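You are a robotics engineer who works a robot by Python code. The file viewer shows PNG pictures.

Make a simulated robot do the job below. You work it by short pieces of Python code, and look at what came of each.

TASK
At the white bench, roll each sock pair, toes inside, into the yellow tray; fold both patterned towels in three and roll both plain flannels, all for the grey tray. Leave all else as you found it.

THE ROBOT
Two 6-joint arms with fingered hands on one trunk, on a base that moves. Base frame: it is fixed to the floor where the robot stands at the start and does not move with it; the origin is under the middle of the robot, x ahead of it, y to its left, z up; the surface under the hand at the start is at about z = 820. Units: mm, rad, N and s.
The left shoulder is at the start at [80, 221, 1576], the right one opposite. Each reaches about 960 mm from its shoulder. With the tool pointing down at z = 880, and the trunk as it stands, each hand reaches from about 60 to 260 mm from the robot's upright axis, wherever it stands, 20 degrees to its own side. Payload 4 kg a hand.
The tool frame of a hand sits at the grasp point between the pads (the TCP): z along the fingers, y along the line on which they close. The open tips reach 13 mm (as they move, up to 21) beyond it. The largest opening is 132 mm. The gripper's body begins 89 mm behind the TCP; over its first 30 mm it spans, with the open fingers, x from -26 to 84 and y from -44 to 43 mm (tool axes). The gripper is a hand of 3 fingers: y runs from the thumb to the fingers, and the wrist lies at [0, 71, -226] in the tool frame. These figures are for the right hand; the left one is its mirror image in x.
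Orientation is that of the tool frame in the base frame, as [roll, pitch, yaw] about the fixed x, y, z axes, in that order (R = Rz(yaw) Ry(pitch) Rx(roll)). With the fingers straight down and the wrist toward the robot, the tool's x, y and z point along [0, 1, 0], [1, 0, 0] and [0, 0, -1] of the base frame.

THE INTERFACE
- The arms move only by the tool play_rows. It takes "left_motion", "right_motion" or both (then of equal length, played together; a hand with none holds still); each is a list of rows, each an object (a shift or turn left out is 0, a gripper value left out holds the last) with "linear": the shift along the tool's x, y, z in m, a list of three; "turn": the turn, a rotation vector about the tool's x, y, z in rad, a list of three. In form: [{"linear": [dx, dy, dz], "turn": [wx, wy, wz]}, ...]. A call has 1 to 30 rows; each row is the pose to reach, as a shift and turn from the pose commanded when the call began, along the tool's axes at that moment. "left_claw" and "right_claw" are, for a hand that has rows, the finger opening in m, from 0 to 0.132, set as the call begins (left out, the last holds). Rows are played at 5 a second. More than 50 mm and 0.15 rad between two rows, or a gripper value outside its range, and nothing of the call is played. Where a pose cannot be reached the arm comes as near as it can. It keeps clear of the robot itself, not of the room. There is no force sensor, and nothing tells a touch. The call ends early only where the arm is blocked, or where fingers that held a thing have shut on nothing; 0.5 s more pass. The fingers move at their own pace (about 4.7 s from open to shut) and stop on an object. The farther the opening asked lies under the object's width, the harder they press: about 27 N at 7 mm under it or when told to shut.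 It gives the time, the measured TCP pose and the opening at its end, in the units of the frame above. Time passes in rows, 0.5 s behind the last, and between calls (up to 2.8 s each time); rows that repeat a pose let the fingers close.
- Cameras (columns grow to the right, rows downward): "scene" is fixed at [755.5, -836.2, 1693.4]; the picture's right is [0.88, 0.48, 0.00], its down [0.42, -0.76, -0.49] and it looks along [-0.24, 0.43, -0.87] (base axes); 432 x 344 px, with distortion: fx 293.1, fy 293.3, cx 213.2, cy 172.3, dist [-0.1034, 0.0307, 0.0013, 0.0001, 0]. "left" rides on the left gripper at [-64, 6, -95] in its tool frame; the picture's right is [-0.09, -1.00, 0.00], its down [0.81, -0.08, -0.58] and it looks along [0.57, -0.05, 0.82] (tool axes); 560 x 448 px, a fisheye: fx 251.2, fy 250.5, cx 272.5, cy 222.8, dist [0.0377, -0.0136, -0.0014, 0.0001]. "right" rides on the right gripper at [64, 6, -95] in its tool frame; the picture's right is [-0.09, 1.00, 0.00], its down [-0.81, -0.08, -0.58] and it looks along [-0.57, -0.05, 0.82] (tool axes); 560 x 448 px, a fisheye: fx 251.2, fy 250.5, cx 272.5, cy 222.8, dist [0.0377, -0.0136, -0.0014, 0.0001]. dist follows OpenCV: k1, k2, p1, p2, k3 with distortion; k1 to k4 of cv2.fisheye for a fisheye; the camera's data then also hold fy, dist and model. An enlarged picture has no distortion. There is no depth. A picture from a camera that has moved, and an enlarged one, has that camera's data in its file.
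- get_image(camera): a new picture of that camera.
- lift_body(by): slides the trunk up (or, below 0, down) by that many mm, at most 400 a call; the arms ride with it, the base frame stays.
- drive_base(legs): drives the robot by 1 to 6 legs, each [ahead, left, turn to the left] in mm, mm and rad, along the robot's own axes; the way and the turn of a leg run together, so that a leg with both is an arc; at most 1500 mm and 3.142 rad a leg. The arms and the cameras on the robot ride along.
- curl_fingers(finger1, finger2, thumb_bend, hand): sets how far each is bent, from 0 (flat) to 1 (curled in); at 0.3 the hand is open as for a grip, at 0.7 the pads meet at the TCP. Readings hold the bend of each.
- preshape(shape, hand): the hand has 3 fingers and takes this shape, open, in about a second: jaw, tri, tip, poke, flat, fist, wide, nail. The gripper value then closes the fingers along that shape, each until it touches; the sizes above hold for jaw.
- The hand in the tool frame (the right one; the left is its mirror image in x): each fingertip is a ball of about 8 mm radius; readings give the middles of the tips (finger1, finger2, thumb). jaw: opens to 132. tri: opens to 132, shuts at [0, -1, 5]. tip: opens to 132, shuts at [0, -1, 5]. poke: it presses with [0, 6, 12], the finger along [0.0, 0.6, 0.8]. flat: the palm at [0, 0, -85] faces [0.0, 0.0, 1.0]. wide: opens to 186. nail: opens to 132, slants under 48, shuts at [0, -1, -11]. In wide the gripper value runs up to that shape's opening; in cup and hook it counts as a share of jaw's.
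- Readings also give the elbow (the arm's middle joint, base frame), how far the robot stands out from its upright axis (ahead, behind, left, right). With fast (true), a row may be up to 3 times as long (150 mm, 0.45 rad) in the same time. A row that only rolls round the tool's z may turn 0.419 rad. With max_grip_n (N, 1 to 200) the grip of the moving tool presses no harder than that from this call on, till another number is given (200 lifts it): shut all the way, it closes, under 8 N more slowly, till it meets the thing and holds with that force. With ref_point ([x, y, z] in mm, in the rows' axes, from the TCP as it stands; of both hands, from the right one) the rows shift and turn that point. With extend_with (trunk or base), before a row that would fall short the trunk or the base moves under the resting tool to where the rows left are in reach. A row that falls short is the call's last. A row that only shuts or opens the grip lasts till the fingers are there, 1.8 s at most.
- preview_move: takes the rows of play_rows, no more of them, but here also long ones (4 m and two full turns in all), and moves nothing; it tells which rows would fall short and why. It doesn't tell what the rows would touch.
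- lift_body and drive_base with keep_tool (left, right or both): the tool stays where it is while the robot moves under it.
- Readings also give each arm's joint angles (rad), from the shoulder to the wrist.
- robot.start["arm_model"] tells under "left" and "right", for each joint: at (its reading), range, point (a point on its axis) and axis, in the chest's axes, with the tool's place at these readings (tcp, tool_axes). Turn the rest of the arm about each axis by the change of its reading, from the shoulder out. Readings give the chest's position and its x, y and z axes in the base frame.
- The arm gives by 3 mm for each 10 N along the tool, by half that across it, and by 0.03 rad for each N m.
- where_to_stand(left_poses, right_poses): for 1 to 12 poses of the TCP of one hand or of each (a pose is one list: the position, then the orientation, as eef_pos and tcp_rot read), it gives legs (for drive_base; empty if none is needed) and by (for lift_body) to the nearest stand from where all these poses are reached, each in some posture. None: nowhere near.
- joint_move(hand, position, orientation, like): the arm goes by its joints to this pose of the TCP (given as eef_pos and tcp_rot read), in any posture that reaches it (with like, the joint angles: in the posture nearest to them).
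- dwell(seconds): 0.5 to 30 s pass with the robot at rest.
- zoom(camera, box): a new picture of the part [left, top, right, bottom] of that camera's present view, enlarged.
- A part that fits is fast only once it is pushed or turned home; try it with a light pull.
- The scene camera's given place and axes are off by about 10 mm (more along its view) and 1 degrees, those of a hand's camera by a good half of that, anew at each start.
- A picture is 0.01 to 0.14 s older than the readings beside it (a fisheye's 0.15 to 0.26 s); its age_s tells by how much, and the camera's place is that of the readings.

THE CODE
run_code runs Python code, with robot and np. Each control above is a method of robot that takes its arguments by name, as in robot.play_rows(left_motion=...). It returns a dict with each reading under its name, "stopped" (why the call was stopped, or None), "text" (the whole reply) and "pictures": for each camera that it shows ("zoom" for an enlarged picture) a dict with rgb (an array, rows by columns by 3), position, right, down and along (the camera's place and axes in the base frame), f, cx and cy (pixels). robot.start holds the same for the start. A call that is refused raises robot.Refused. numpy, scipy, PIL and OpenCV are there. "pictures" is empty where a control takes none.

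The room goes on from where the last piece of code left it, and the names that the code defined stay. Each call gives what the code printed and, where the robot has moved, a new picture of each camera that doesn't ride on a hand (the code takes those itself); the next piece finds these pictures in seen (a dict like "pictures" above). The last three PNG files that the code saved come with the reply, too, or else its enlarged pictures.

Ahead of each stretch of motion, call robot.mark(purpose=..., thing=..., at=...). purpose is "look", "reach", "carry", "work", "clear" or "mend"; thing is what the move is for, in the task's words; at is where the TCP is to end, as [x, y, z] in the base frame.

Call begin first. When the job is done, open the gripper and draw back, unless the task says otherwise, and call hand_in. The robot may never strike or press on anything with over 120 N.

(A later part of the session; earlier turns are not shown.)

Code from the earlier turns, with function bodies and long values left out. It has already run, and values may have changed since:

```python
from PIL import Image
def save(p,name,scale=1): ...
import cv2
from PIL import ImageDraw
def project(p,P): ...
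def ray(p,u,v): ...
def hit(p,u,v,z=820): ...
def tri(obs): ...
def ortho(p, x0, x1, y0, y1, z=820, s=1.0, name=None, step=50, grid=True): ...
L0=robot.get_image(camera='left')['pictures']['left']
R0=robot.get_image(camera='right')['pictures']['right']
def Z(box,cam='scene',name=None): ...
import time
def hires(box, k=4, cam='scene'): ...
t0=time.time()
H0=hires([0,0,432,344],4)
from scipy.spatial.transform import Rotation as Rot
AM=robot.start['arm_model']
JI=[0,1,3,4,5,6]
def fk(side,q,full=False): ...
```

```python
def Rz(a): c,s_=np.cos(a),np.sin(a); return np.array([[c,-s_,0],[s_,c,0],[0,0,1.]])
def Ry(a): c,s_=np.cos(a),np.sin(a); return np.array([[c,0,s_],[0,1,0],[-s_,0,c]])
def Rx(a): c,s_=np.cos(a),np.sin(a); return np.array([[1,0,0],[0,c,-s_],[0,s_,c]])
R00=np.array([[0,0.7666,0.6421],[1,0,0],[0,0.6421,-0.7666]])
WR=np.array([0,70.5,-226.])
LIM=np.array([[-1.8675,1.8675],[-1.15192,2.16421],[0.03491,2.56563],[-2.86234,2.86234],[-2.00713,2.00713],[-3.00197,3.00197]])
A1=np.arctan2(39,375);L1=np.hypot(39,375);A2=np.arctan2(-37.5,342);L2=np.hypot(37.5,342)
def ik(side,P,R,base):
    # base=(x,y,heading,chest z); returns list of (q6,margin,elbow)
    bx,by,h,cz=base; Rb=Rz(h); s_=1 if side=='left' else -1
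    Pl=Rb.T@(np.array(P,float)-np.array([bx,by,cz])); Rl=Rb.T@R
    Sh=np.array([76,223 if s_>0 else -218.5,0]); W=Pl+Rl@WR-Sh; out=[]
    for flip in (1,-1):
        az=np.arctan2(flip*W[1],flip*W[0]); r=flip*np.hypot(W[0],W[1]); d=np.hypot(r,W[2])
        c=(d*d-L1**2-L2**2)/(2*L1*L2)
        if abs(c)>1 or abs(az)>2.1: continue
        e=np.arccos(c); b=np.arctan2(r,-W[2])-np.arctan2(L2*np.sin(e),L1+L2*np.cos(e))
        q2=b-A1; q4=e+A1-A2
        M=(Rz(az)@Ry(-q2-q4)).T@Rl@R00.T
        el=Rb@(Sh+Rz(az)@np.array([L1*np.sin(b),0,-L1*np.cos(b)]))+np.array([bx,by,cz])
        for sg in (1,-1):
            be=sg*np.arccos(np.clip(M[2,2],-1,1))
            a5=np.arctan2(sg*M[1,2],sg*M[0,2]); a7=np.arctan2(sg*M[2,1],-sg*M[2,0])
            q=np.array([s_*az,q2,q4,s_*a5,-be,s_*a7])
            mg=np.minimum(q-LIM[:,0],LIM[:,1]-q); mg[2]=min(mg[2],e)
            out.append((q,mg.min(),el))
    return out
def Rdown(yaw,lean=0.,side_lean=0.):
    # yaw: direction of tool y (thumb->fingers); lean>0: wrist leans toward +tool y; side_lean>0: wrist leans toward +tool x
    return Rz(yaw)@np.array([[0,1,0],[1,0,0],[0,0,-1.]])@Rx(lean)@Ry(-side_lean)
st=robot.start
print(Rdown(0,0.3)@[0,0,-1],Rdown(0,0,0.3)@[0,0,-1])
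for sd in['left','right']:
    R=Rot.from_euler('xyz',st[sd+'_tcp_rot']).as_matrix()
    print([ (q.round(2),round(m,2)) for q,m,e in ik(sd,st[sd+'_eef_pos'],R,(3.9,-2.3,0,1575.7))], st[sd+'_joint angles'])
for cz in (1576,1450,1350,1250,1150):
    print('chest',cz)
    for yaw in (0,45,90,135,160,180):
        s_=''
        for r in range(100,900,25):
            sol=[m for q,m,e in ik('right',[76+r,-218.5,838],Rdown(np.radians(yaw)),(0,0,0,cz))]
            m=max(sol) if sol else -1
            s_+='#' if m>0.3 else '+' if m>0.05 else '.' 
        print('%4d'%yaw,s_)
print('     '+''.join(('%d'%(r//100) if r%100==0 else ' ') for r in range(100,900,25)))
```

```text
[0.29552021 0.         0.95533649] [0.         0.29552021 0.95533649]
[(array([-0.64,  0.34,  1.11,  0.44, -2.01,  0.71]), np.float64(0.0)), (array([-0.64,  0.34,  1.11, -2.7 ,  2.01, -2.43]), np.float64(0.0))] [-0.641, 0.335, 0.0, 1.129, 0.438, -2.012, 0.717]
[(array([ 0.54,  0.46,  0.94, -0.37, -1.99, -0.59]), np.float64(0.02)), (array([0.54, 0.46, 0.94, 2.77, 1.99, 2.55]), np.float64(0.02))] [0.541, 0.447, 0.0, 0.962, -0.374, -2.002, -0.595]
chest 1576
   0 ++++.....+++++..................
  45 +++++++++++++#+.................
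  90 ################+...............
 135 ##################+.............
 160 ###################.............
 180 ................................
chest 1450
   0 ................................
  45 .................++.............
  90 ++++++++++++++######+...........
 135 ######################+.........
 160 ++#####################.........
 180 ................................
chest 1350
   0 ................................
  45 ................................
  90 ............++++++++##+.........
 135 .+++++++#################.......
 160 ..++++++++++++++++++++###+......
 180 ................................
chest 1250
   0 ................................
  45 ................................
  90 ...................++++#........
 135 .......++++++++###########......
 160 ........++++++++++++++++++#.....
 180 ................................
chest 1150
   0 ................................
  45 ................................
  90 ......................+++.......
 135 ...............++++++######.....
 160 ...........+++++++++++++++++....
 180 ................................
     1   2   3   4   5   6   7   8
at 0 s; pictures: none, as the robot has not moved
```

```python
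from scipy.spatial.transform import Slerp
from scipy.interpolate import CubicSpline, PchipInterpolator
ST=dict(robot.start); TIPLOG=[]
def meas(side,st=None):
    st=st or ST
    return np.array(st[side+'_eef_pos'],float),Rot.from_euler('xyz',st[side+'_tcp_rot']).as_matrix()
CMD={sd:meas(sd) for sd in('left','right')}
def sync(*sides):
    for sd in sides or ('left','right'): CMD[sd]=meas(sd)
def base_now():
    c=ST['chest position']; return (c[0],c[1],ST['robot x, y, heading'][2],c[2])
def q_now(side): return np.array(ST[side+'_joint angles'])[JI]
def upd(r):
    for k,v in r.items():
        if k not in('pictures','text'): ST[k]=v
    for sd in('left','right'):
        if sd+'_fingertips' in r: TIPLOG.append((sd,r[sd+'_width'],r.get(sd+'_shape'),r[sd+'_bend'],r[sd+'_fingertips']))
    return r
def ang(Ra,Rb): return np.linalg.norm(Rot.from_matrix(Ra.T@Rb).as_rotvec())
def dense(start,wps,blend=0.0,N=60):
    # piecewise linear / slerp path sampled N per segment, corners rounded
    ws=[start]+list(wps); P=[];Q=[]
    for a,b in zip(ws[:-1],ws[1:]):
        rv=Rot.from_matrix(a[1].T@b[1]).as_rotvec()
        for t in np.arange(N)/N:
            P.append(np.array(a[0],float)*(1-t)+np.array(b[0],float)*t); Q.append(a[1]@Rot.from_rotvec(rv*t).as_matrix())
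    P.append(np.array(ws[-1][0],float));Q.append(ws[-1][1])
    P=np.array(P); q=Rot.from_matrix(np.array(Q)).as_quat()
    for i in range(1,len(q)):
        if q[i]@q[i-1]<0:q[i]=-q[i]
    if blend>0 and len(wps)>1:
        k=max(1,int(N*blend)); X=np.hstack([P,q])
        Xp=np.vstack([2*X[0]-X[k:0:-1],X,2*X[-1]-X[-2:-k-2:-1]])
        X=np.array([Xp[i:i+2*k+1].mean(0) for i in range(len(X))]); P=X[:,:3];q=X[:,3:]
    return P,Rot.from_quat(q)
def plan(L=None,R=None,v=200,w=0.65,blend=0.3,ease=True,start=None,nmin=1):
    start=start or CMD
    D={sd:dense(start[sd],W,blend) for sd,W in(('left',L),('right',R)) if W}
    dt=None
    for sd,(P,Q) in D.items():
        d=np.maximum(np.linalg.norm(np.diff(P,axis=0),axis=1)/v,(Q[:-1].inv()*Q[1:]).magnitude()/w)
        dt=d if dt is None else np.maximum(dt,d)
    T=np.r_[0,np.cumsum(dt+1e-7)]; Tt=T[-1]
    ta=min(0.5,Tt) if ease else 0
    n=max(nmin,int(np.ceil((Tt+ta)/0.2))); tt=np.arange(1,n+1)/n*(Tt+ta)
    if ease and ta>0:
        ss=np.where(tt<ta,tt**2/(2*ta),np.where(tt>Tt,Tt-(Tt+ta-tt)**2/(2*ta),tt-ta/2))
    else: ss=tt
    ss=np.clip(ss,0,Tt); out={}
    for sd,(P,Q) in D.items():
        Rs=Slerp(T,Q)(ss).as_matrix(); Ps=np.stack([np.interp(ss,T,P[:,i]) for i in range(3)],1)
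        out[sd]=list(zip(Ps,Rs))
    return out
def follow(side,poses,base=None,q0=None):
    base=base or base_now(); q=q_now(side) if q0 is None else q0; Qs=[];Ms=[];Es=[]
    for P,R in poses:
        sol=ik(side,P,R,base)
        if not sol: Qs.append(q);Ms.append(-9);Es.append(np.full(3,np.nan));continue
        best=None
        for qq,m,e in sol:
            qq=qq.copy()
            for j in(3,5): qq[j]+=2*np.pi*np.round((q[j]-qq[j])/(2*np.pi))
            d=np.abs(qq-q).sum()
            if best is None or d<best[0]: best=(d,qq,e)
        q=best[1]; mg=np.minimum(q-LIM[:,0],LIM[:,1]-q); mg[2]=min(mg[2],q[2]-A1+A2)
        Qs.append(q);Ms.append(mg.min());Es.append(best[2])
    return np.array(Qs),np.array(Ms),np.array(Es)
def chk(pl,base=None,q0=None,verbose=True):
    res={}
    for sd,ps in pl.items():
        Qs,Ms,Es=follow(sd,ps,base,None if q0 is None else q0[sd]); i=Ms.argmin()
        step=np.abs(np.diff(Qs,axis=0)).max() if len(Qs)>1 else 0
        if verbose: print(sd,'rows',len(ps),'min margin %.2f at %d'%(Ms[i],i),Qs[i].round(2),'end',Qs[-1].round(2),'max dq %.2f'%step,'elbow zmin %.0f'%np.nanmin(Es[:,2]))
        res[sd]=(Ms.min(),Qs[-1],step)
    return res
def rows_of(sd,ps,c=None):
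    P0,R0_=c or CMD[sd]
    return [{'linear':(R0_.T@(P-P0)/1000).tolist(),'turn':Rot.from_matrix(R0_.T@R).as_rotvec().tolist()} for P,R in ps]
def report():
    for sd in('left','right'):
        P,R=meas(sd); print(' ',sd,P.round(1),'err',(P-CMD[sd][0]).round(1),'%.3f'%ang(R,CMD[sd][1]),'w',ST[sd+'_width'],'q',q_now(sd).round(2),end=' |')
    print(' t',ST['time'])
def play(pl,lc=None,rc=None,quiet=False,**kw):
    n=len(next(iter(pl.values()))); i=0
    while i<n:
        m=min(30,n-i); a={}
        for sd,ps in pl.items(): a[sd+'_motion']=rows_of(sd,ps[i:i+m])
        if i==0:
            if lc is not None:a['left_claw']=lc/1000
            if rc is not None:a['right_claw']=rc/1000
        r=upd(robot.play_rows(**a,**kw))
        if r['stopped']:
            print('STOPPED',r['stopped']); print(r['text']); sync(); raise RuntimeError('stopped')
        for sd,ps in pl.items(): CMD[sd]=ps[i+m-1]
        i+=m
    if not quiet: report()
    return r
def prev(pl):
    a={}
    for sd,ps in pl.items():
        idx=np.unique(np.linspace(0,len(ps)-1,min(30,len(ps))).round().astype(int)); a[sd+'_motion']=rows_of(sd,[ps[i] for i in idx])
    print(robot.preview_move(**a)['text'])
def cam(c): 
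    p=robot.get_image(camera=c)['pictures'][c]; p=dict(p); p['tool']=meas(c) if c!='scene' else None; return p
def overlay(p,pts,name,scale=2,rad=None,crop=None):
    I=Image.fromarray(p['rgb']); I=I.resize((int(I.width*scale),int(I.height*scale)),Image.LANCZOS); D=ImageDraw.Draw(I)
    for P in pts:
        u,v=(project(p,P)+.5)*scale; r=2 if rad is None else rad*p['f']/np.linalg.norm(P-p['position'])*scale
        D.ellipse([u-r,v-r,u+r,v+r],outline=(255,255,0)); D.point((u,v),fill=(255,0,0))
    if crop: I=I.crop([int(c*scale) for c in crop])
    I.save(name)
def tips(sd):
    P,R=meas(sd); return np.array([P+R@np.array(t) for t in ST[sd+'_fingertips']])
overlay(L0,tips('left'),'z1.png',2,8,crop=(60,140,500,330));overlay(R0,tips('right'),'z2.png',2,8,crop=(60,140,500,330))
overlay(H0,np.vstack([tips('left'),tips('right')]),'z3.png',1.5,8,crop=(660,220,1150,850))
```

```text
at 0 s; pictures: z1.png, z2.png, z3.png
```

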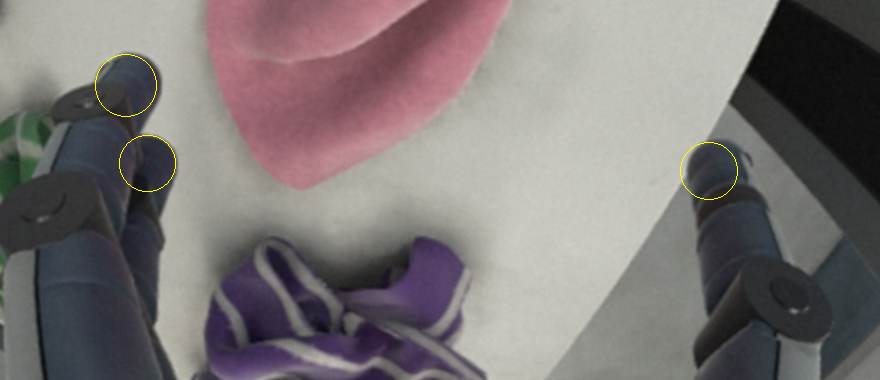

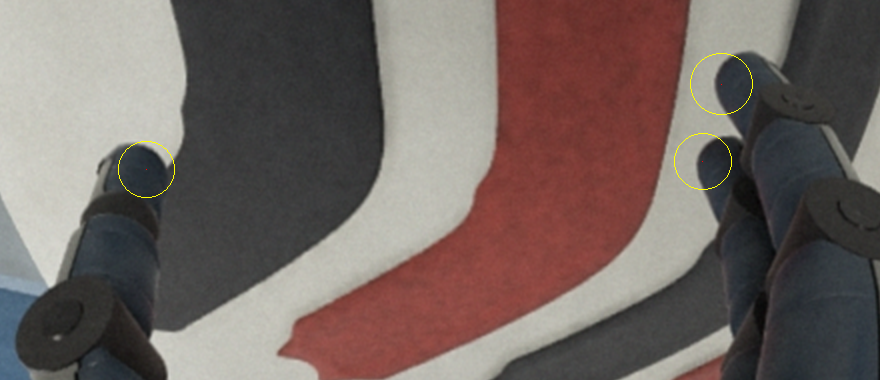

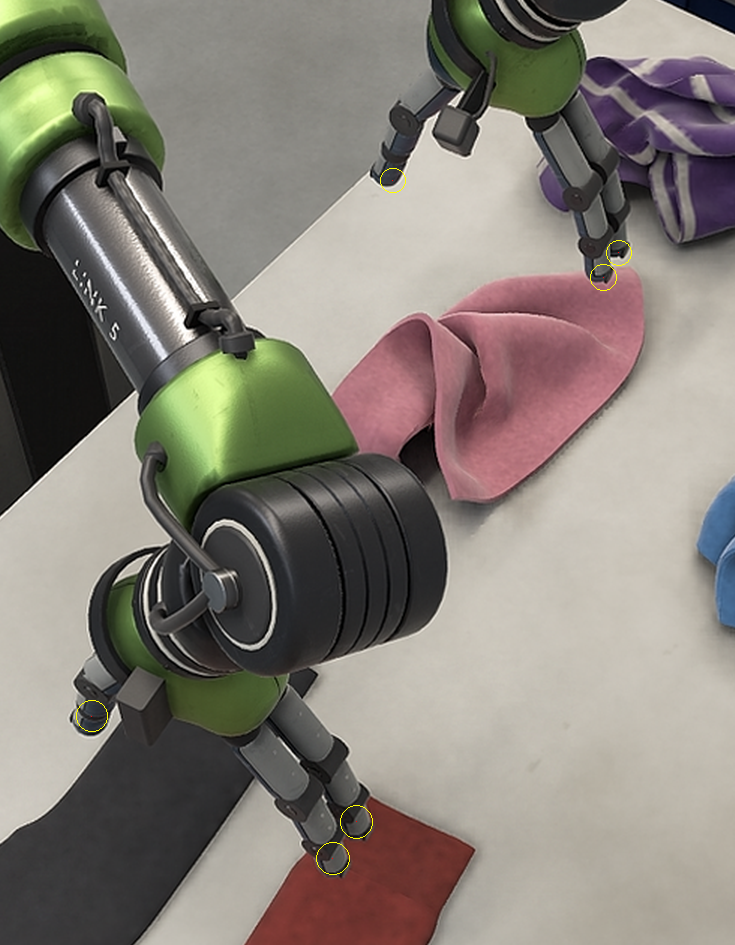

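```python
L0['tool']=meas('left');R0['tool']=meas('right')
pl=plan(R=[([250,-497,930],Rdown(0.1)),([85,-500,865],Rdown(0.2))],v=230)
chk(pl)
robot.mark(purpose='look',thing='room for the base under the white bench',at=[85,-500,865])
t0=time.time(); play(pl); print(time.time()-t0)
R1=cam('right'); save(R1,'z1.png',2)
za=Z([200,0,560,448],'right'); save(za,'z2.png',2)
```

```text
right rows 11 min margin -0.03 at 2 [ 0.63  0.23  1.27 -0.46 -2.04 -0.76] end [ 1.29 -0.24  1.59 -0.7  -1.45 -1.37] max dq 0.16 elbow zmin 1199
  left [409.7 -76.9 933.4] err [-0.1  0.1  0.4] 0.002 w 132.0 q [-0.64  0.34  1.13  0.44 -2.01  0.72] |  right [ 446.3 -495.2  931.7] err [361.3   4.8  66.7] 0.191 w 132.0 q [ 0.56  0.4   1.03 -0.39 -2.01 -0.63] | t 1.0
0.5179011821746826
at 1 s; pictures: scene, z1.png, z2.png
```

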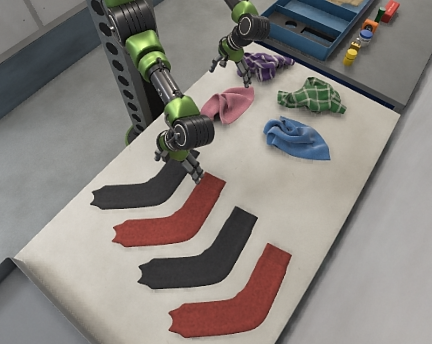

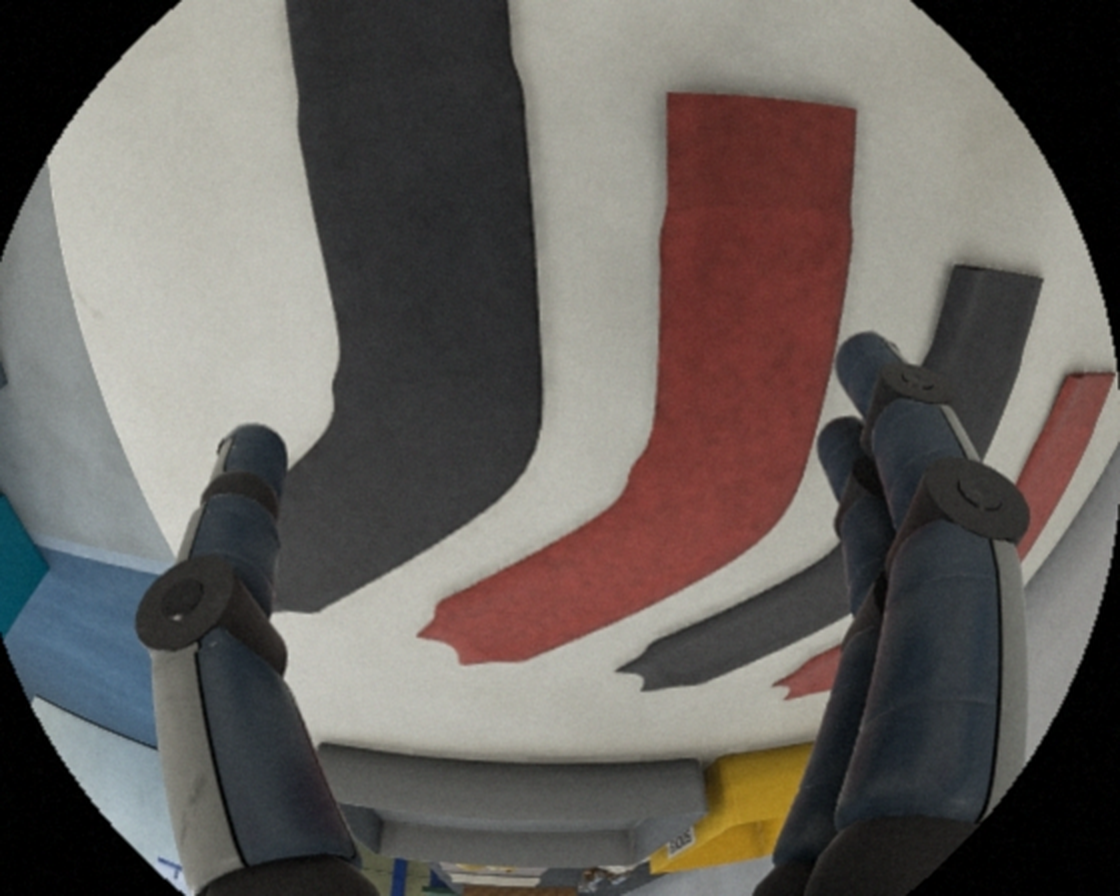

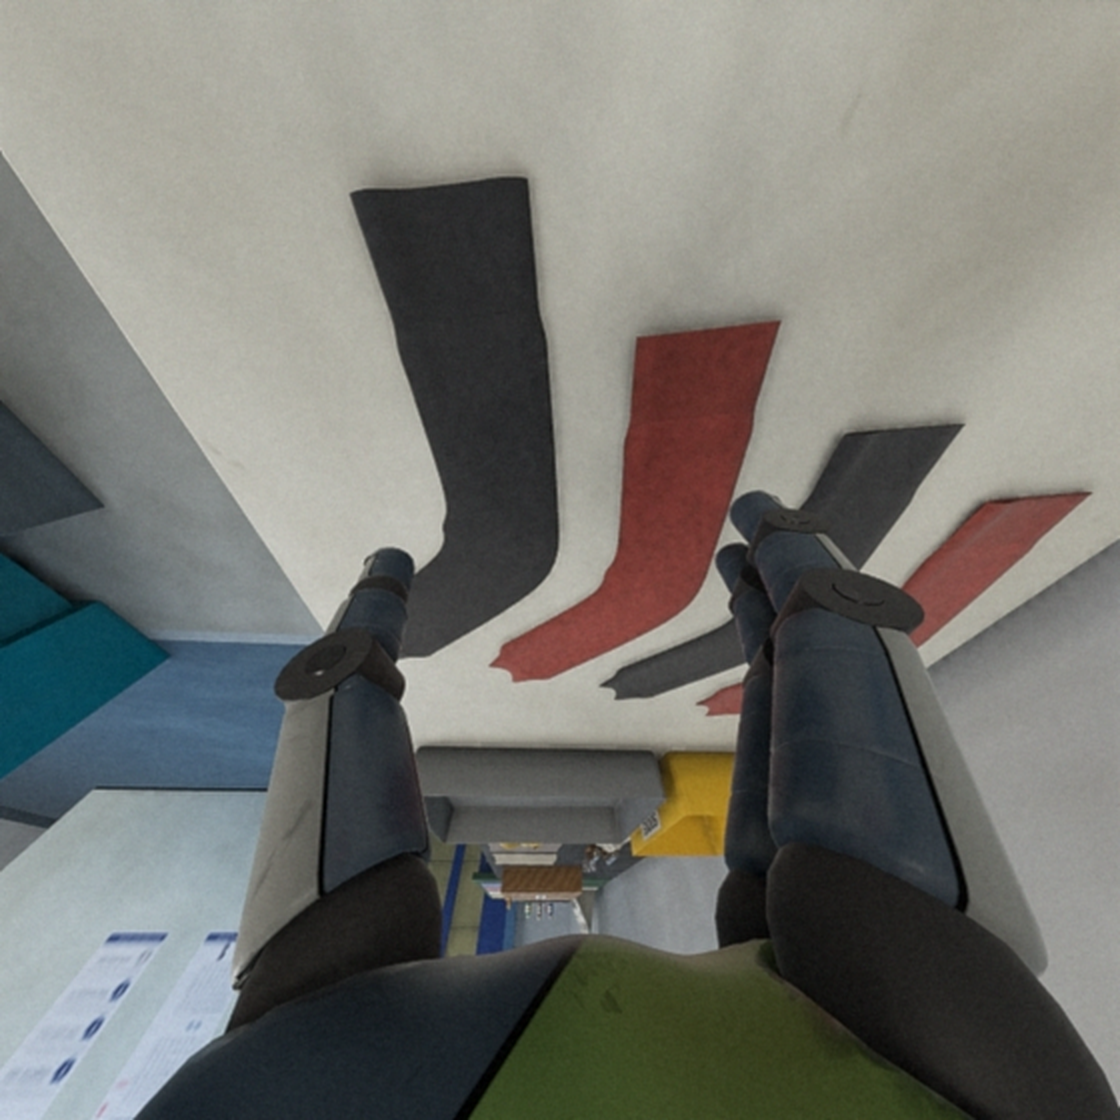

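```python
sync()
LAST=None
def play(pl,lc=None,rc=None,quiet=False,mmin=0.02,**kw):
    global LAST
    for sd,ps in pl.items():
        Qs,Ms,Es=follow(sd,ps)
        if Ms.min()<mmin:
            chk(pl); raise RuntimeError('margin')
    n=len(next(iter(pl.values()))); i=0
    while i<n:
        m=min(30,n-i); a={}
        for sd,ps in pl.items(): a[sd+'_motion']=rows_of(sd,ps[i:i+m])
        if i==0:
            if lc is not None:a['left_claw']=lc/1000
            if rc is not None:a['right_claw']=rc/1000
        r=upd(robot.play_rows(**a,**kw)); LAST=r
        bad=any(np.linalg.norm(meas(sd)[0]-ps[i+m-1][0])>12 or ang(meas(sd)[1],ps[i+m-1][1])>0.08 for sd,ps in pl.items())
        if r['stopped'] or bad:
            print('STOPPED',r['stopped']); print(r['text']); sync(); raise RuntimeError('stopped')
        for sd,ps in pl.items(): CMD[sd]=ps[i+m-1]
        i+=m
    if not quiet: report()
    return r
pl=plan(R=[([260,-497,915],Rdown(0.15,-0.2)),([85,-500,865],Rdown(0.2,-0.1))],v=230)
chk(pl); prev(pl)
play(pl,mmin=0.0); print(LAST['text'])
R2=cam('right'); save(R2,'z1.png',2)
za=Z([200,0,560,448],'right'); save(za,'z2.png',2)
```

```text
right rows 11 min margin 0.00 at 0 [ 0.57  0.38  1.06 -0.4  -2.01 -0.65] end [ 1.38 -0.24  1.61 -0.61 -1.4  -1.46] max dq 0.16 elbow zmin 1199
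every row is in reach
right fingertips at the last pose, as now bent (base frame): [[154.0, -473.0, 867.0], [159.0, -497.0, 868.0], [11.0, -514.0, 853.0]]
  left [409.7 -77.  933. ] err [ 0.  -0.1 -0.4] 0.000 w 132.0 q [-0.64  0.34  1.12  0.44 -2.01  0.72] |  right [  84.6 -500.   864.8] err [-0.4  0.  -0.2] 0.005 w 132.0 q [ 1.39 -0.25  1.62 -0.6  -1.39 -1.47] | t 4.3
time: 4.3
left_eef_pos: [409.7, -77.0, 933.0]
left_tcp_rot: [-3.142, 0.0, 1.573]
left_width: 132.0
left_shape: jaw
left_bend: [0.3, 0.3, 0.3]
left_fingertips: [[-11.5, 74.7, 4.7], [11.9, 73.9, 5.1], [-0.5, -75.0, 3.4]]
left_joint angles: [-0.639, 0.34, 0.0, 1.119, 0.438, -2.011, 0.716]
left_elbow: [209.0, 125.0, 1235.0]
right_eef_pos: [84.6, -500.0, 864.8]
right_tcp_rot: [3.039, 0.004, 1.769]
right_width: 132.0
right_shape: jaw
right_bend: [0.3, 0.3, 0.3]
right_fingertips: [[11.8, 73.6, 4.7], [-11.4, 73.5, 4.9], [0.1, -75.3, 4.6]]
right_joint angles: [1.389, -0.248, 0.0, 1.616, -0.604, -1.389, -1.468]
right_elbow: [70.0, -167.0, 1203.0]
right joints allow a turn about the tool's z of: [1.222, -1.222]
trunk travel left (down, up): [-828.0, 12.0]
robot x, y, heading: [2.6, -0.0, -0.002]
stands out: [550.0, 290.0, 320.0, 550.0]
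chest position: [2.1, -1.7, 1575.7]
chest axes: [[1.0, 0.0, -0.0013], [0.0, 1.0, 0.0011], [0.0013, -0.0011, 1.0]]
at 4 s; pictures: scene, z1.png, z2.png
```

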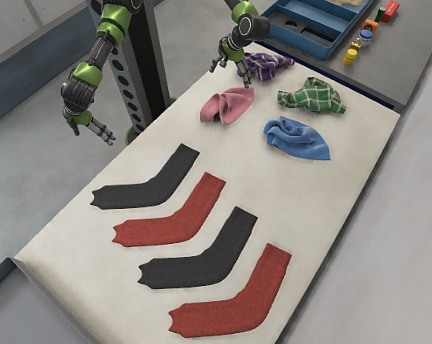

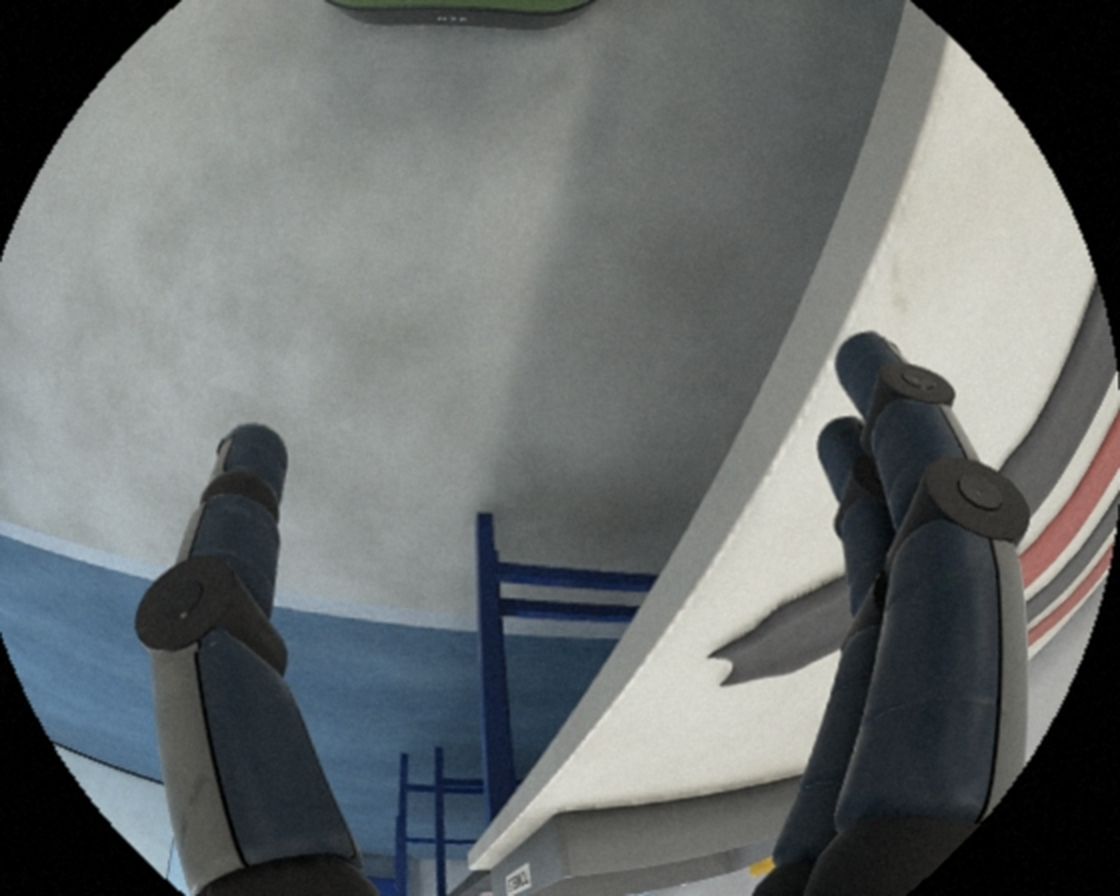

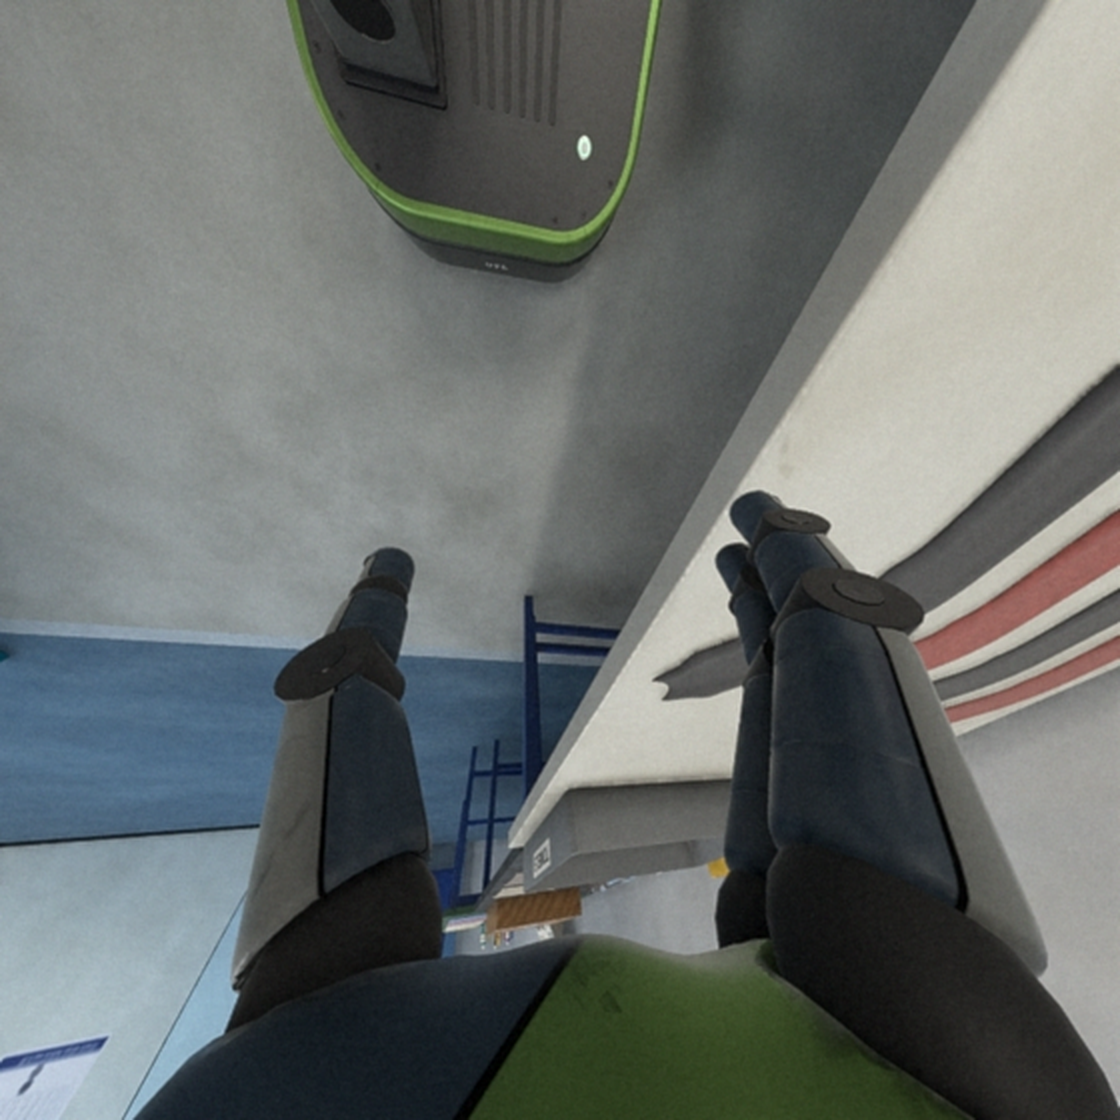

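```python
nb=np.array([0.9903,-0.1392,0]);eb=np.array([0.1392,0.9903,0])
def ne(P): return np.array([P[:2]@nb[:2],P[:2]@eb[:2]]).round()
P=hit(R2,485/2,515/2,0);print('leg',P.round(),ne(P))
P=hit(R2,700/2,530/2,0);print('floor seen to',P.round(),ne(P))
P=hit(R2,900/2,20/2,0);print('floor seen to',P.round(),ne(P))
for uv in [(660,10),(640,160),(570,240),(400,205),(330,130),(290,10)]:
    print(uv,[hit(za,uv[0]/2,uv[1]/2,z).round()[:2] for z in(250,300,350)])
print('bench corner',ne(hit(R2,470/2,868/2,820)))
H1=hires([60,40,345,344],4)
ortho(H1,150,950,-950,-300,z=823,s=1.5,name='o1.png')
ortho(R2,100,700,-1300,-300,z=822,s=1.2,name='o2.png')
save(R0,'z1.png',3)
```

```text
leg [  105. -1315.     0.] [  287. -1288.]
floor seen to [  722. -1375.     0.] [  906. -1261.]
floor seen to [888.  39.   0.] [874. 163.]
(660, 10) [array([237.,  -0.]), array([225., -31.]), array([213., -62.])]
(640, 160) [array([ 243., -123.]), array([ 231., -145.]), array([ 219., -167.])]
(570, 240) [array([ 139., -224.]), array([ 134., -239.]), array([ 129., -254.])]
(400, 205) [array([-145., -224.]), array([-130., -239.]), array([-115., -254.])]
(330, 130) [array([-228., -166.]), array([-208., -185.]), array([-187., -204.])]
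(290, 10) [array([-245.,  -80.]), array([-223., -105.]), array([-201., -130.])]
bench corner [  252. -1384.]
at 4 s; pictures: o1.png, o2.png, z1.png
```

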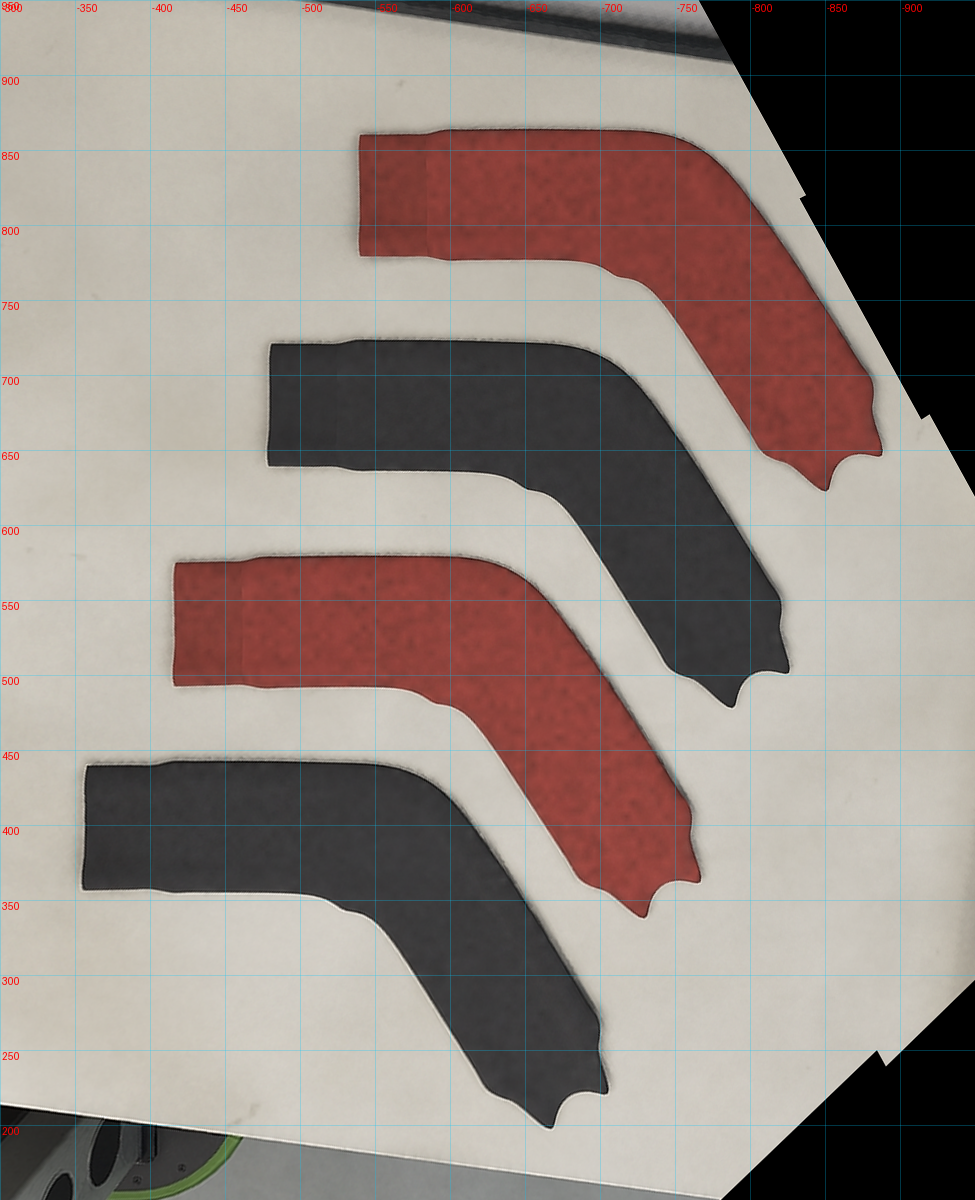

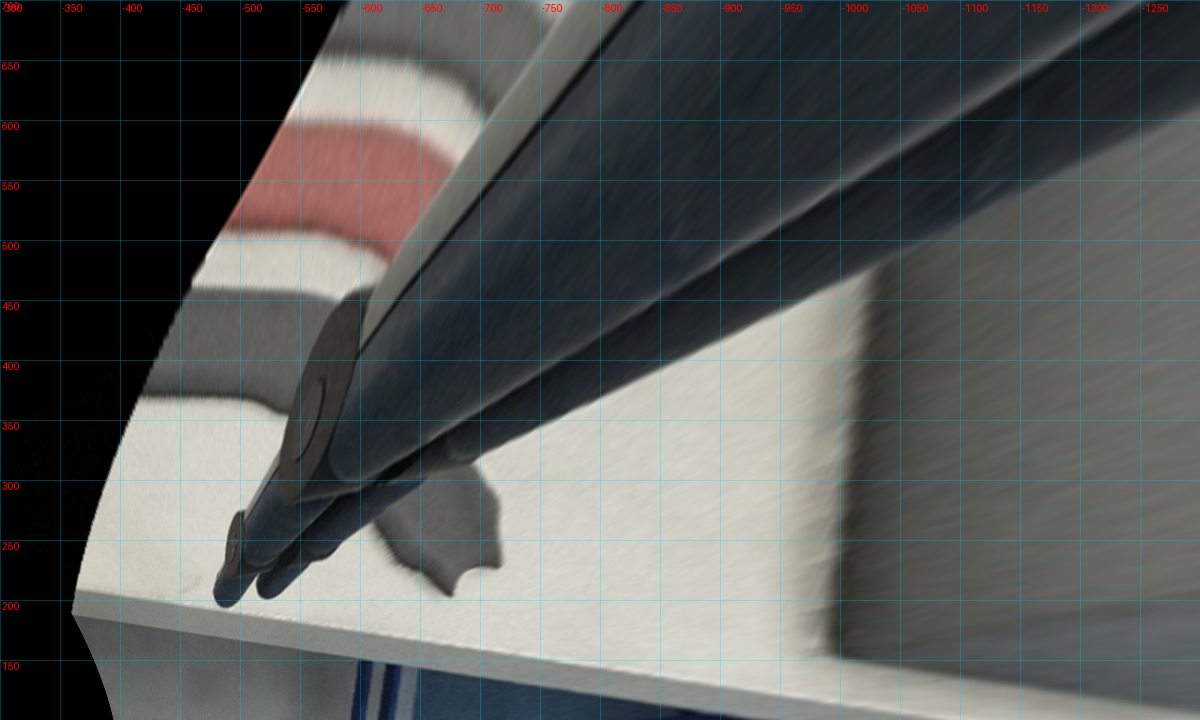

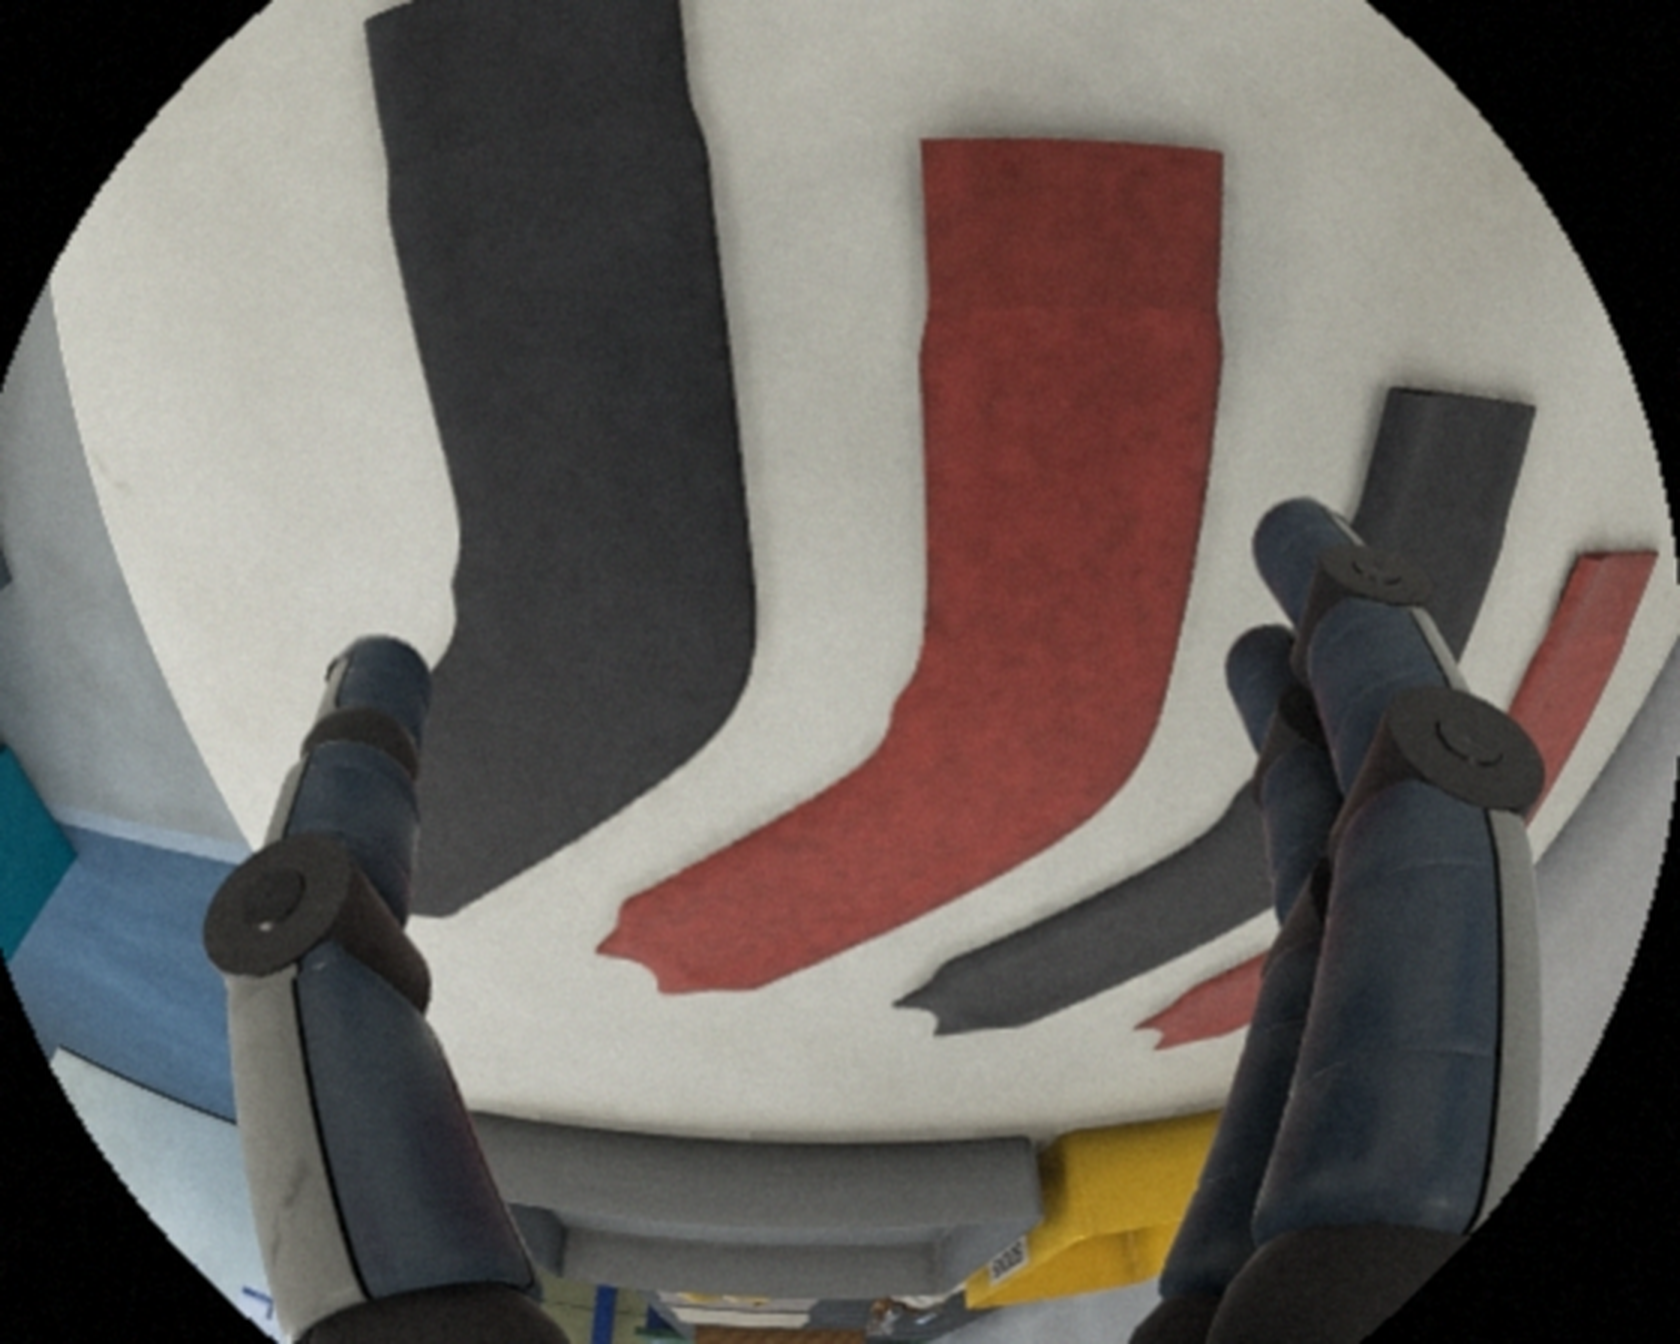

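```python
from scipy.optimize import least_squares
CAL={'scene':np.zeros(6),'left':np.zeros(6),'right':np.zeros(6)}
def fix(p,c,d=None):
    d=CAL[c] if d is None else d
    A=np.array([p['right'],p['down'],p['along']]).T
    q=dict(p); q['position']=np.array(p['position'])+A@d[:3]; B=A@Rot.from_rotvec(d[3:]).as_matrix()
    q['right'],q['down'],q['along']=B.T; return q
def o2w(px,x1,y1,s,z): return np.array([x1-(px[1]+.5)/s,y1-(px[0]+.5)/s,z])
sc={'c1f':(87,766),'c1n':(83,889),'t1a':(551,1128),'t1b':(608,1091),'c2f':(175,563),'c2n':(174,685),'t2a':(645,917),'t2b':(700,881),
    'c3f':(271,344),'c3n':(268,465),'t3a':(733,707),'t3b':(789,672),'c4f':(360,135),'c4n':(360,256),'t4a':(826,490),'t4b':(882,455)}
OBS=[]
for k,px in sc.items(): OBS.append((k,'scene',H1,project(H1,o2w(px,950,-300,1.5,823)),1.0))
for k,px in {'c1n':(366,20),'c2n':(921,139),'c2f':(1222,152),'t2a':(597,951),'t2b':(661,993),'c3n':(1391,387),'c3f':(1534,405),'t3a':(893,1003),'t3b':(936,1034),'c4n':(1578,553),'c4f':(1657,550),'t4a':(1136,1026),'t4b':(1156,1049)}.items():
    OBS.append((k,'right',R0,(np.array(px)+.5)/3-.5,0.7))
for k,px in {'t1a':(708,657),'t1b':(722,686)}.items(): OBS.append((k,'right',R2,(np.array(px)+.5)/2-.5,0.7))
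def tipsat(sd,st): P,R=meas(sd,st); return [P+R@np.array(t) for t in st[sd+'_fingertips']]
TL=tipsat('left',robot.start);TR=tipsat('right',robot.start)
FIXO=[]
for P,px in zip(TR,[(746,83),(726,165),(136,174)]): FIXO.append((P,'right',R0,(np.array(px)+.5)/2-.5+[60,140],1.0))
for P,px in zip(TL,[(129,84),(149,164),(718,168)]): FIXO.append((P,'left',L0,(np.array(px)+.5)/2-.5+[60,140],1.0))
for P,px in [(TR[0],(355,820)),(TR[1],(331,856)),(TR[2],(88,718)),(TL[0],(599,270)),(TL[1],(615,246)),(TL[2],(385,175))]: FIXO.append((P,'scene',H0,(np.array(px)+.5)/1.5-.5+[660,220],2.0))
keys=list(sc)
def res(x):
    D={'scene':x[:6],'right':x[6:12],'left':x[12:18]}; z=x[18]; pts={k:np.r_[x[19+2*i:21+2*i],z] for i,k in enumerate(keys)}
    r=[x[:3]/np.array([7,7,12]),x[3:6]/0.012,x[6:9]/4,x[9:12]/0.008,x[12:15]/4,x[15:18]/0.008,[(z-823)/5]]
    for k,c,p,uv,sg in OBS: r.append((project(fix(p,c,D[c]),pts[k])-uv)/sg)
    for P,c,p,uv,sg in FIXO: r.append((project(fix(p,c,D[c]),P)-uv)/sg)
    return np.concatenate(r)
x0=np.r_[np.zeros(18),823,np.concatenate([o2w(sc[k],950,-300,1.5,823)[:2] for k in keys])]
so=least_squares(res,x0,x_scale='jac'); x=so.x; sd_=np.sqrt(np.diag(np.linalg.inv(so.jac.T@so.jac)))
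np.set_printoptions(suppress=True,linewidth=160)
print(so.cost,x[:19].round(4),sd_[:19].round(4)); print(so.fun[19:].round(1))
CAL.update(scene=x[:6],right=x[6:12],left=x[12:18])
SK={k:x[19+2*i:21+2*i] for i,k in enumerate(keys)}
print({k:v.round(1).tolist() for k,v in SK.items()})
```

```text
17.970040307354356 [  5.3483  -7.6886  -0.2458  -0.0093  -0.0053   0.0096  -2.7997  -1.4949   8.2759  -0.0032   0.0058   0.0023  -1.9144   0.2999   1.6204   0.0007  -0.0007
   0.0044 823.3059] [3.5914 3.3407 2.3181 0.0035 0.0037 0.0023 0.562  0.4147 0.4707 0.0024 0.0028 0.0021 1.272  0.9423 0.5985 0.0077 0.0075 0.0038 0.8094]
[-0.   0.  -0.4  0.4 -0.   0.2 -0.2  0.3 -0.2 -0.2 -0.1  1.3 -0.2 -0.7 -0.6 -0.5 -0.1 -1.   1.   1.4 -0.1 -0.5 -0.2 -0.1  0.2 -0.8  0.2  0.1  0.2 -0.   0.1
  0.1 -0.  -0.4 -0.3 -0.7  0.2  0.1  0.7  0.8  1.1 -0.4 -1.7 -0.9  0.8  1.   0.6  1.1  0.3  0.1 -0.6 -0.2  0.5  1.4 -0.3  0.6 -0.3 -0.4 -0.1 -0.4 -0.1 -0.8
  0.2  0.2 -0.7 -0.2 -0.1 -0.  -0.5  0.   0.6 -0.3 -0.1  0.3 -0.1  0.3  0.1  0.7  0.6 -0.2 -0.1 -0.  -0.3 -0.4  0.7 -0.2]
{'c1f': [440.4, -359.8], 'c1n': [358.4, -357.1], 't1a': [194.7, -666.6], 't1b': [218.9, -704.9], 'c2f': [575.0, -418.9], 'c2n': [494.4, -419.0], 't2a': [334.9, -729.8], 't2b': [358.4, -767.0], 'c3f': [720.3, -483.0], 'c3n': [641.3, -481.9], 't3a': [475.3, -789.6], 't3b': [498.5, -827.5], 'c4f': [859.6, -543.1], 'c4n': [779.2, -543.1], 't4a': [620.7, -852.9], 't4b': [643.8, -890.7]}
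at 4 s; pictures: none, as the robot has not moved
```

```python
D2R=np.pi/180
def V(x,y,z=0): return np.array([x,y,z],float)
def U(a): return V(np.cos(a),np.sin(a))
cuff={i:np.r_[(SK['c%df'%i]+SK['c%dn'%i])/2,0] for i in(1,2,3,4)}
toe={i:np.r_[(SK['t%da'%i]+SK['t%db'%i])/2,0] for i in(1,2,3,4)}
a1=32*D2R;a2=90*D2R
def best(side,P,R,base,br=None):
    s_=[(m,q) for q,m,e in ik(side,P,R,base) if br is None or br(q)]
    return max([m for m,q in s_]) if s_ else -1
def roll_line(i):
    heel=toe[i]+U(a1)*((cuff[i][0]-toe[i][0])/np.cos(a1))
    return [(toe[i]+U(a1)*30,a1),(toe[i]+U(a1)*150,a1),(heel+V(-10,5),(a1+a2)/2),(heel+V(0,60),a2),(cuff[i],a2)]
res_=[]
for n_ in (0,50,100,150,200):
  for e_ in (-450,-550,-650,-750):
    for h in (-0.14,-0.35):
      for cz in (1400,1450,1500,1550):
        b=nb*n_+eb*e_; base=(b[0],b[1],h,cz)
        m1=min(max(best('left',cuff[i]+V(0,-35,z),Rdown(90*D2R,0,sl),base) for sl in(0,0.2)) for i in(1,2,3,4) for z in(840,950))
        m2=min(best('right',toe[i]+U(a1)*40+V(0,0,z),Rdown(a1-np.pi),base) for i in(1,2,3,4) for z in(840,950))
        m3=min(best('right',P+V(0,0,850),Rdown(a-np.pi,l),base) for i in(1,2) for P,a in roll_line(i) for l in(-0.8,0,0.7))
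        m4=max(best('right',nb*830+eb*-1060+V(0,0,870),Rdown(y*D2R,l),base) for y in(-150,-180,150) for l in(0,0.2))
        res_.append((min(m1,m2,m3),n_,e_,h,cz,m1,m2,m3,m4))
res_.sort(reverse=True)
for r in res_[:15]: print(np.round(r,2))
```

```text
[   0.01  150.   -450.     -0.35 1450.      0.13    0.04    0.01   -1.  ]
[  -0.03  100.   -450.     -0.35 1400.      0.11   -0.03    0.08   -1.  ]
[  -0.07  200.   -450.     -0.35 1450.      0.06   -0.     -0.07    0.32]
[  -0.07  200.   -450.     -0.35 1500.      0.21    0.15   -0.07   -1.  ]
[  -0.1   200.   -550.     -0.14 1400.     -0.04   -0.1    -0.06    0.76]
[  -0.1   150.   -450.     -0.35 1400.      0.01   -0.1    -0.01    0.18]
[  -0.13  200.   -450.     -0.14 1450.      0.13   -0.02   -0.13    0.4 ]
[  -0.15  150.   -450.     -0.14 1400.      0.1    -0.15   -0.06    0.26]
[  -0.15  200.   -450.     -0.35 1400.     -0.07   -0.15   -0.07    0.4 ]
[  -0.16  200.   -450.     -0.14 1400.      0.     -0.16   -0.13    0.67]
[  -1.    200.   -450.     -0.14 1550.     -1.      0.1    -1.     -1.  ]
[  -1.    200.   -450.     -0.14 1500.     -1.      0.04   -0.13    0.38]
[  -1.    200.   -450.     -0.35 1550.     -1.      0.23   -1.     -1.  ]
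[  -1.    200.   -550.     -0.14 1550.     -1.      0.29   -1.      0.24]
[  -1.    200.   -550.     -0.14 1500.      0.23    0.19   -1.      0.65]
at 4 s; pictures: none, as the robot has not moved
```

```python
import itertools
def table(fn,ns=(0,70,140,210),es=(-350,-450,-550,-650,-750,-850),hs=(0.2,-0.14,-0.5),czs=(1350,1400,1450,1500,1550,1585),top=8):
    out=[]
    for n_,e_,h,cz in itertools.product(ns,es,hs,czs):
        b=nb*n_+eb*e_; out.append((fn((b[0],b[1],h,cz)),n_,e_,h,cz))
    out.sort(reverse=True)
    for r in out[:top]: print('  ',np.round(r,2))
    return out
def mn(it):
    m=9
    for v in it:
        m=min(m,v)
        if m<-0.5: break
    return m
def f_pair(base):
    return mn(itertools.chain((max(best('left',cuff[i]+V(0,-35,z),Rdown(90*D2R,0,sl),base) for sl in(0,0.2)) for i in(4,1,2,3) for z in(840,950)),
        (best('right',toe[i]+U(a1)*40+V(0,0,z),Rdown(a1-np.pi),base) for i in(4,1,2,3) for z in(840,950))))
print('pair');o=table(f_pair)
for side,fl in(('right',np.pi),('right',0),('left',0),('left',np.pi)):
  for ii in((1,),(2,),(1,2)):
    print(side,'thumb front' if fl else 'fingers front',ii)
    sg=1 if fl else -1
    o=table(lambda base: mn(best(side,P+V(0,0,850),Rdown(a-fl,sg*l),base) for l in(0.65,-0.85,0) for i in ii for P,a in roll_line(i)),top=3)
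```

```text
pair
   [   0.2  210.  -350.    -0.5 1500. ]
   [   0.19  210.   -550.     -0.14 1500.  ]
   [   0.16  210.   -450.     -0.5  1500.  ]
   [   0.14  210.   -450.     -0.5  1550.  ]
   [   0.09  140.   -450.     -0.5  1450.  ]
   [   0.06  210.   -350.     -0.5  1450.  ]
   [   0.04  210.   -550.     -0.14 1450.  ]
   [   0.03  210.   -550.     -0.5  1550.  ]
right thumb front (1,)
   [   0.28   70.   -350.     -0.5  1500.  ]
   [   0.27    0.   -350.     -0.5  1450.  ]
   [   0.24    0.   -350.     -0.14 1500.  ]
right thumb front (2,)
   [   0.28   70.   -450.      0.2  1500.  ]
   [   0.27    0.   -450.      0.2  1450.  ]
   [   0.26  140.   -350.     -0.14 1550.  ]
right thumb front (1, 2)
   [   0.15  140.   -350.     -0.14 1550.  ]
   [   0.12    0.   -350.     -0.14 1400.  ]
   [   0.12   70.   -350.     -0.5  1400.  ]
right fingers front (1,)
   [  -0.5   70.  -550.    -0.5 1450. ]
   [  -0.51   70.   -350.      0.2  1450.  ]
   [  -0.51   70.   -350.      0.2  1500.  ]
right fingers front (2,)
   [  -0.44  210.   -350.      0.2  1500.  ]
   [  -0.46    0.   -350.      0.2  1350.  ]
   [  -0.49  140.   -350.      0.2  1450.  ]
right fingers front (1, 2)
   [  -0.51   70.   -350.      0.2  1450.  ]
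   [  -0.51   70.   -350.      0.2  1500.  ]
   [  -0.51  140.   -750.      0.2  1450.  ]
left fingers front (1,)
   [   0.26  140.   -350.     -0.14 1450.  ]
   [   0.22  140.   -350.     -0.14 1400.  ]
   [   0.21   70.   -350.     -0.5  1500.  ]
left fingers front (2,)
   [   0.25  210.   -350.     -0.5  1450.  ]
   [   0.24  210.   -350.     -0.14 1400.  ]
   [   0.22  210.   -350.     -0.5  1400.  ]
left fingers front (1, 2)
   [   0.17  210.   -350.     -0.14 1400.  ]
   [   0.08  210.   -350.     -0.14 1350.  ]
   [   0.07   70.   -350.     -0.5  1350.  ]
left thumb front (1,)
   [   0.26    0.   -750.     -0.14 1550.  ]
   [   0.26   70.   -850.      0.2  1450.  ]
   [   0.24   70.   -750.      0.2  1550.  ]
left thumb front (2,)
   [   0.27  140.   -850.     -0.14 1500.  ]
   [   0.26   70.   -850.     -0.14 1450.  ]
   [   0.25  210.   -850.      0.2  1500.  ]
left thumb front (1, 2)
   [   0.15   70.   -750.     -0.5  1550.  ]
   [   0.1   140.   -750.     -0.14 1550.  ]
   [   0.09  140.   -850.      0.2  1450.  ]
at 4 s; pictures: none, as the robot has not moved
```

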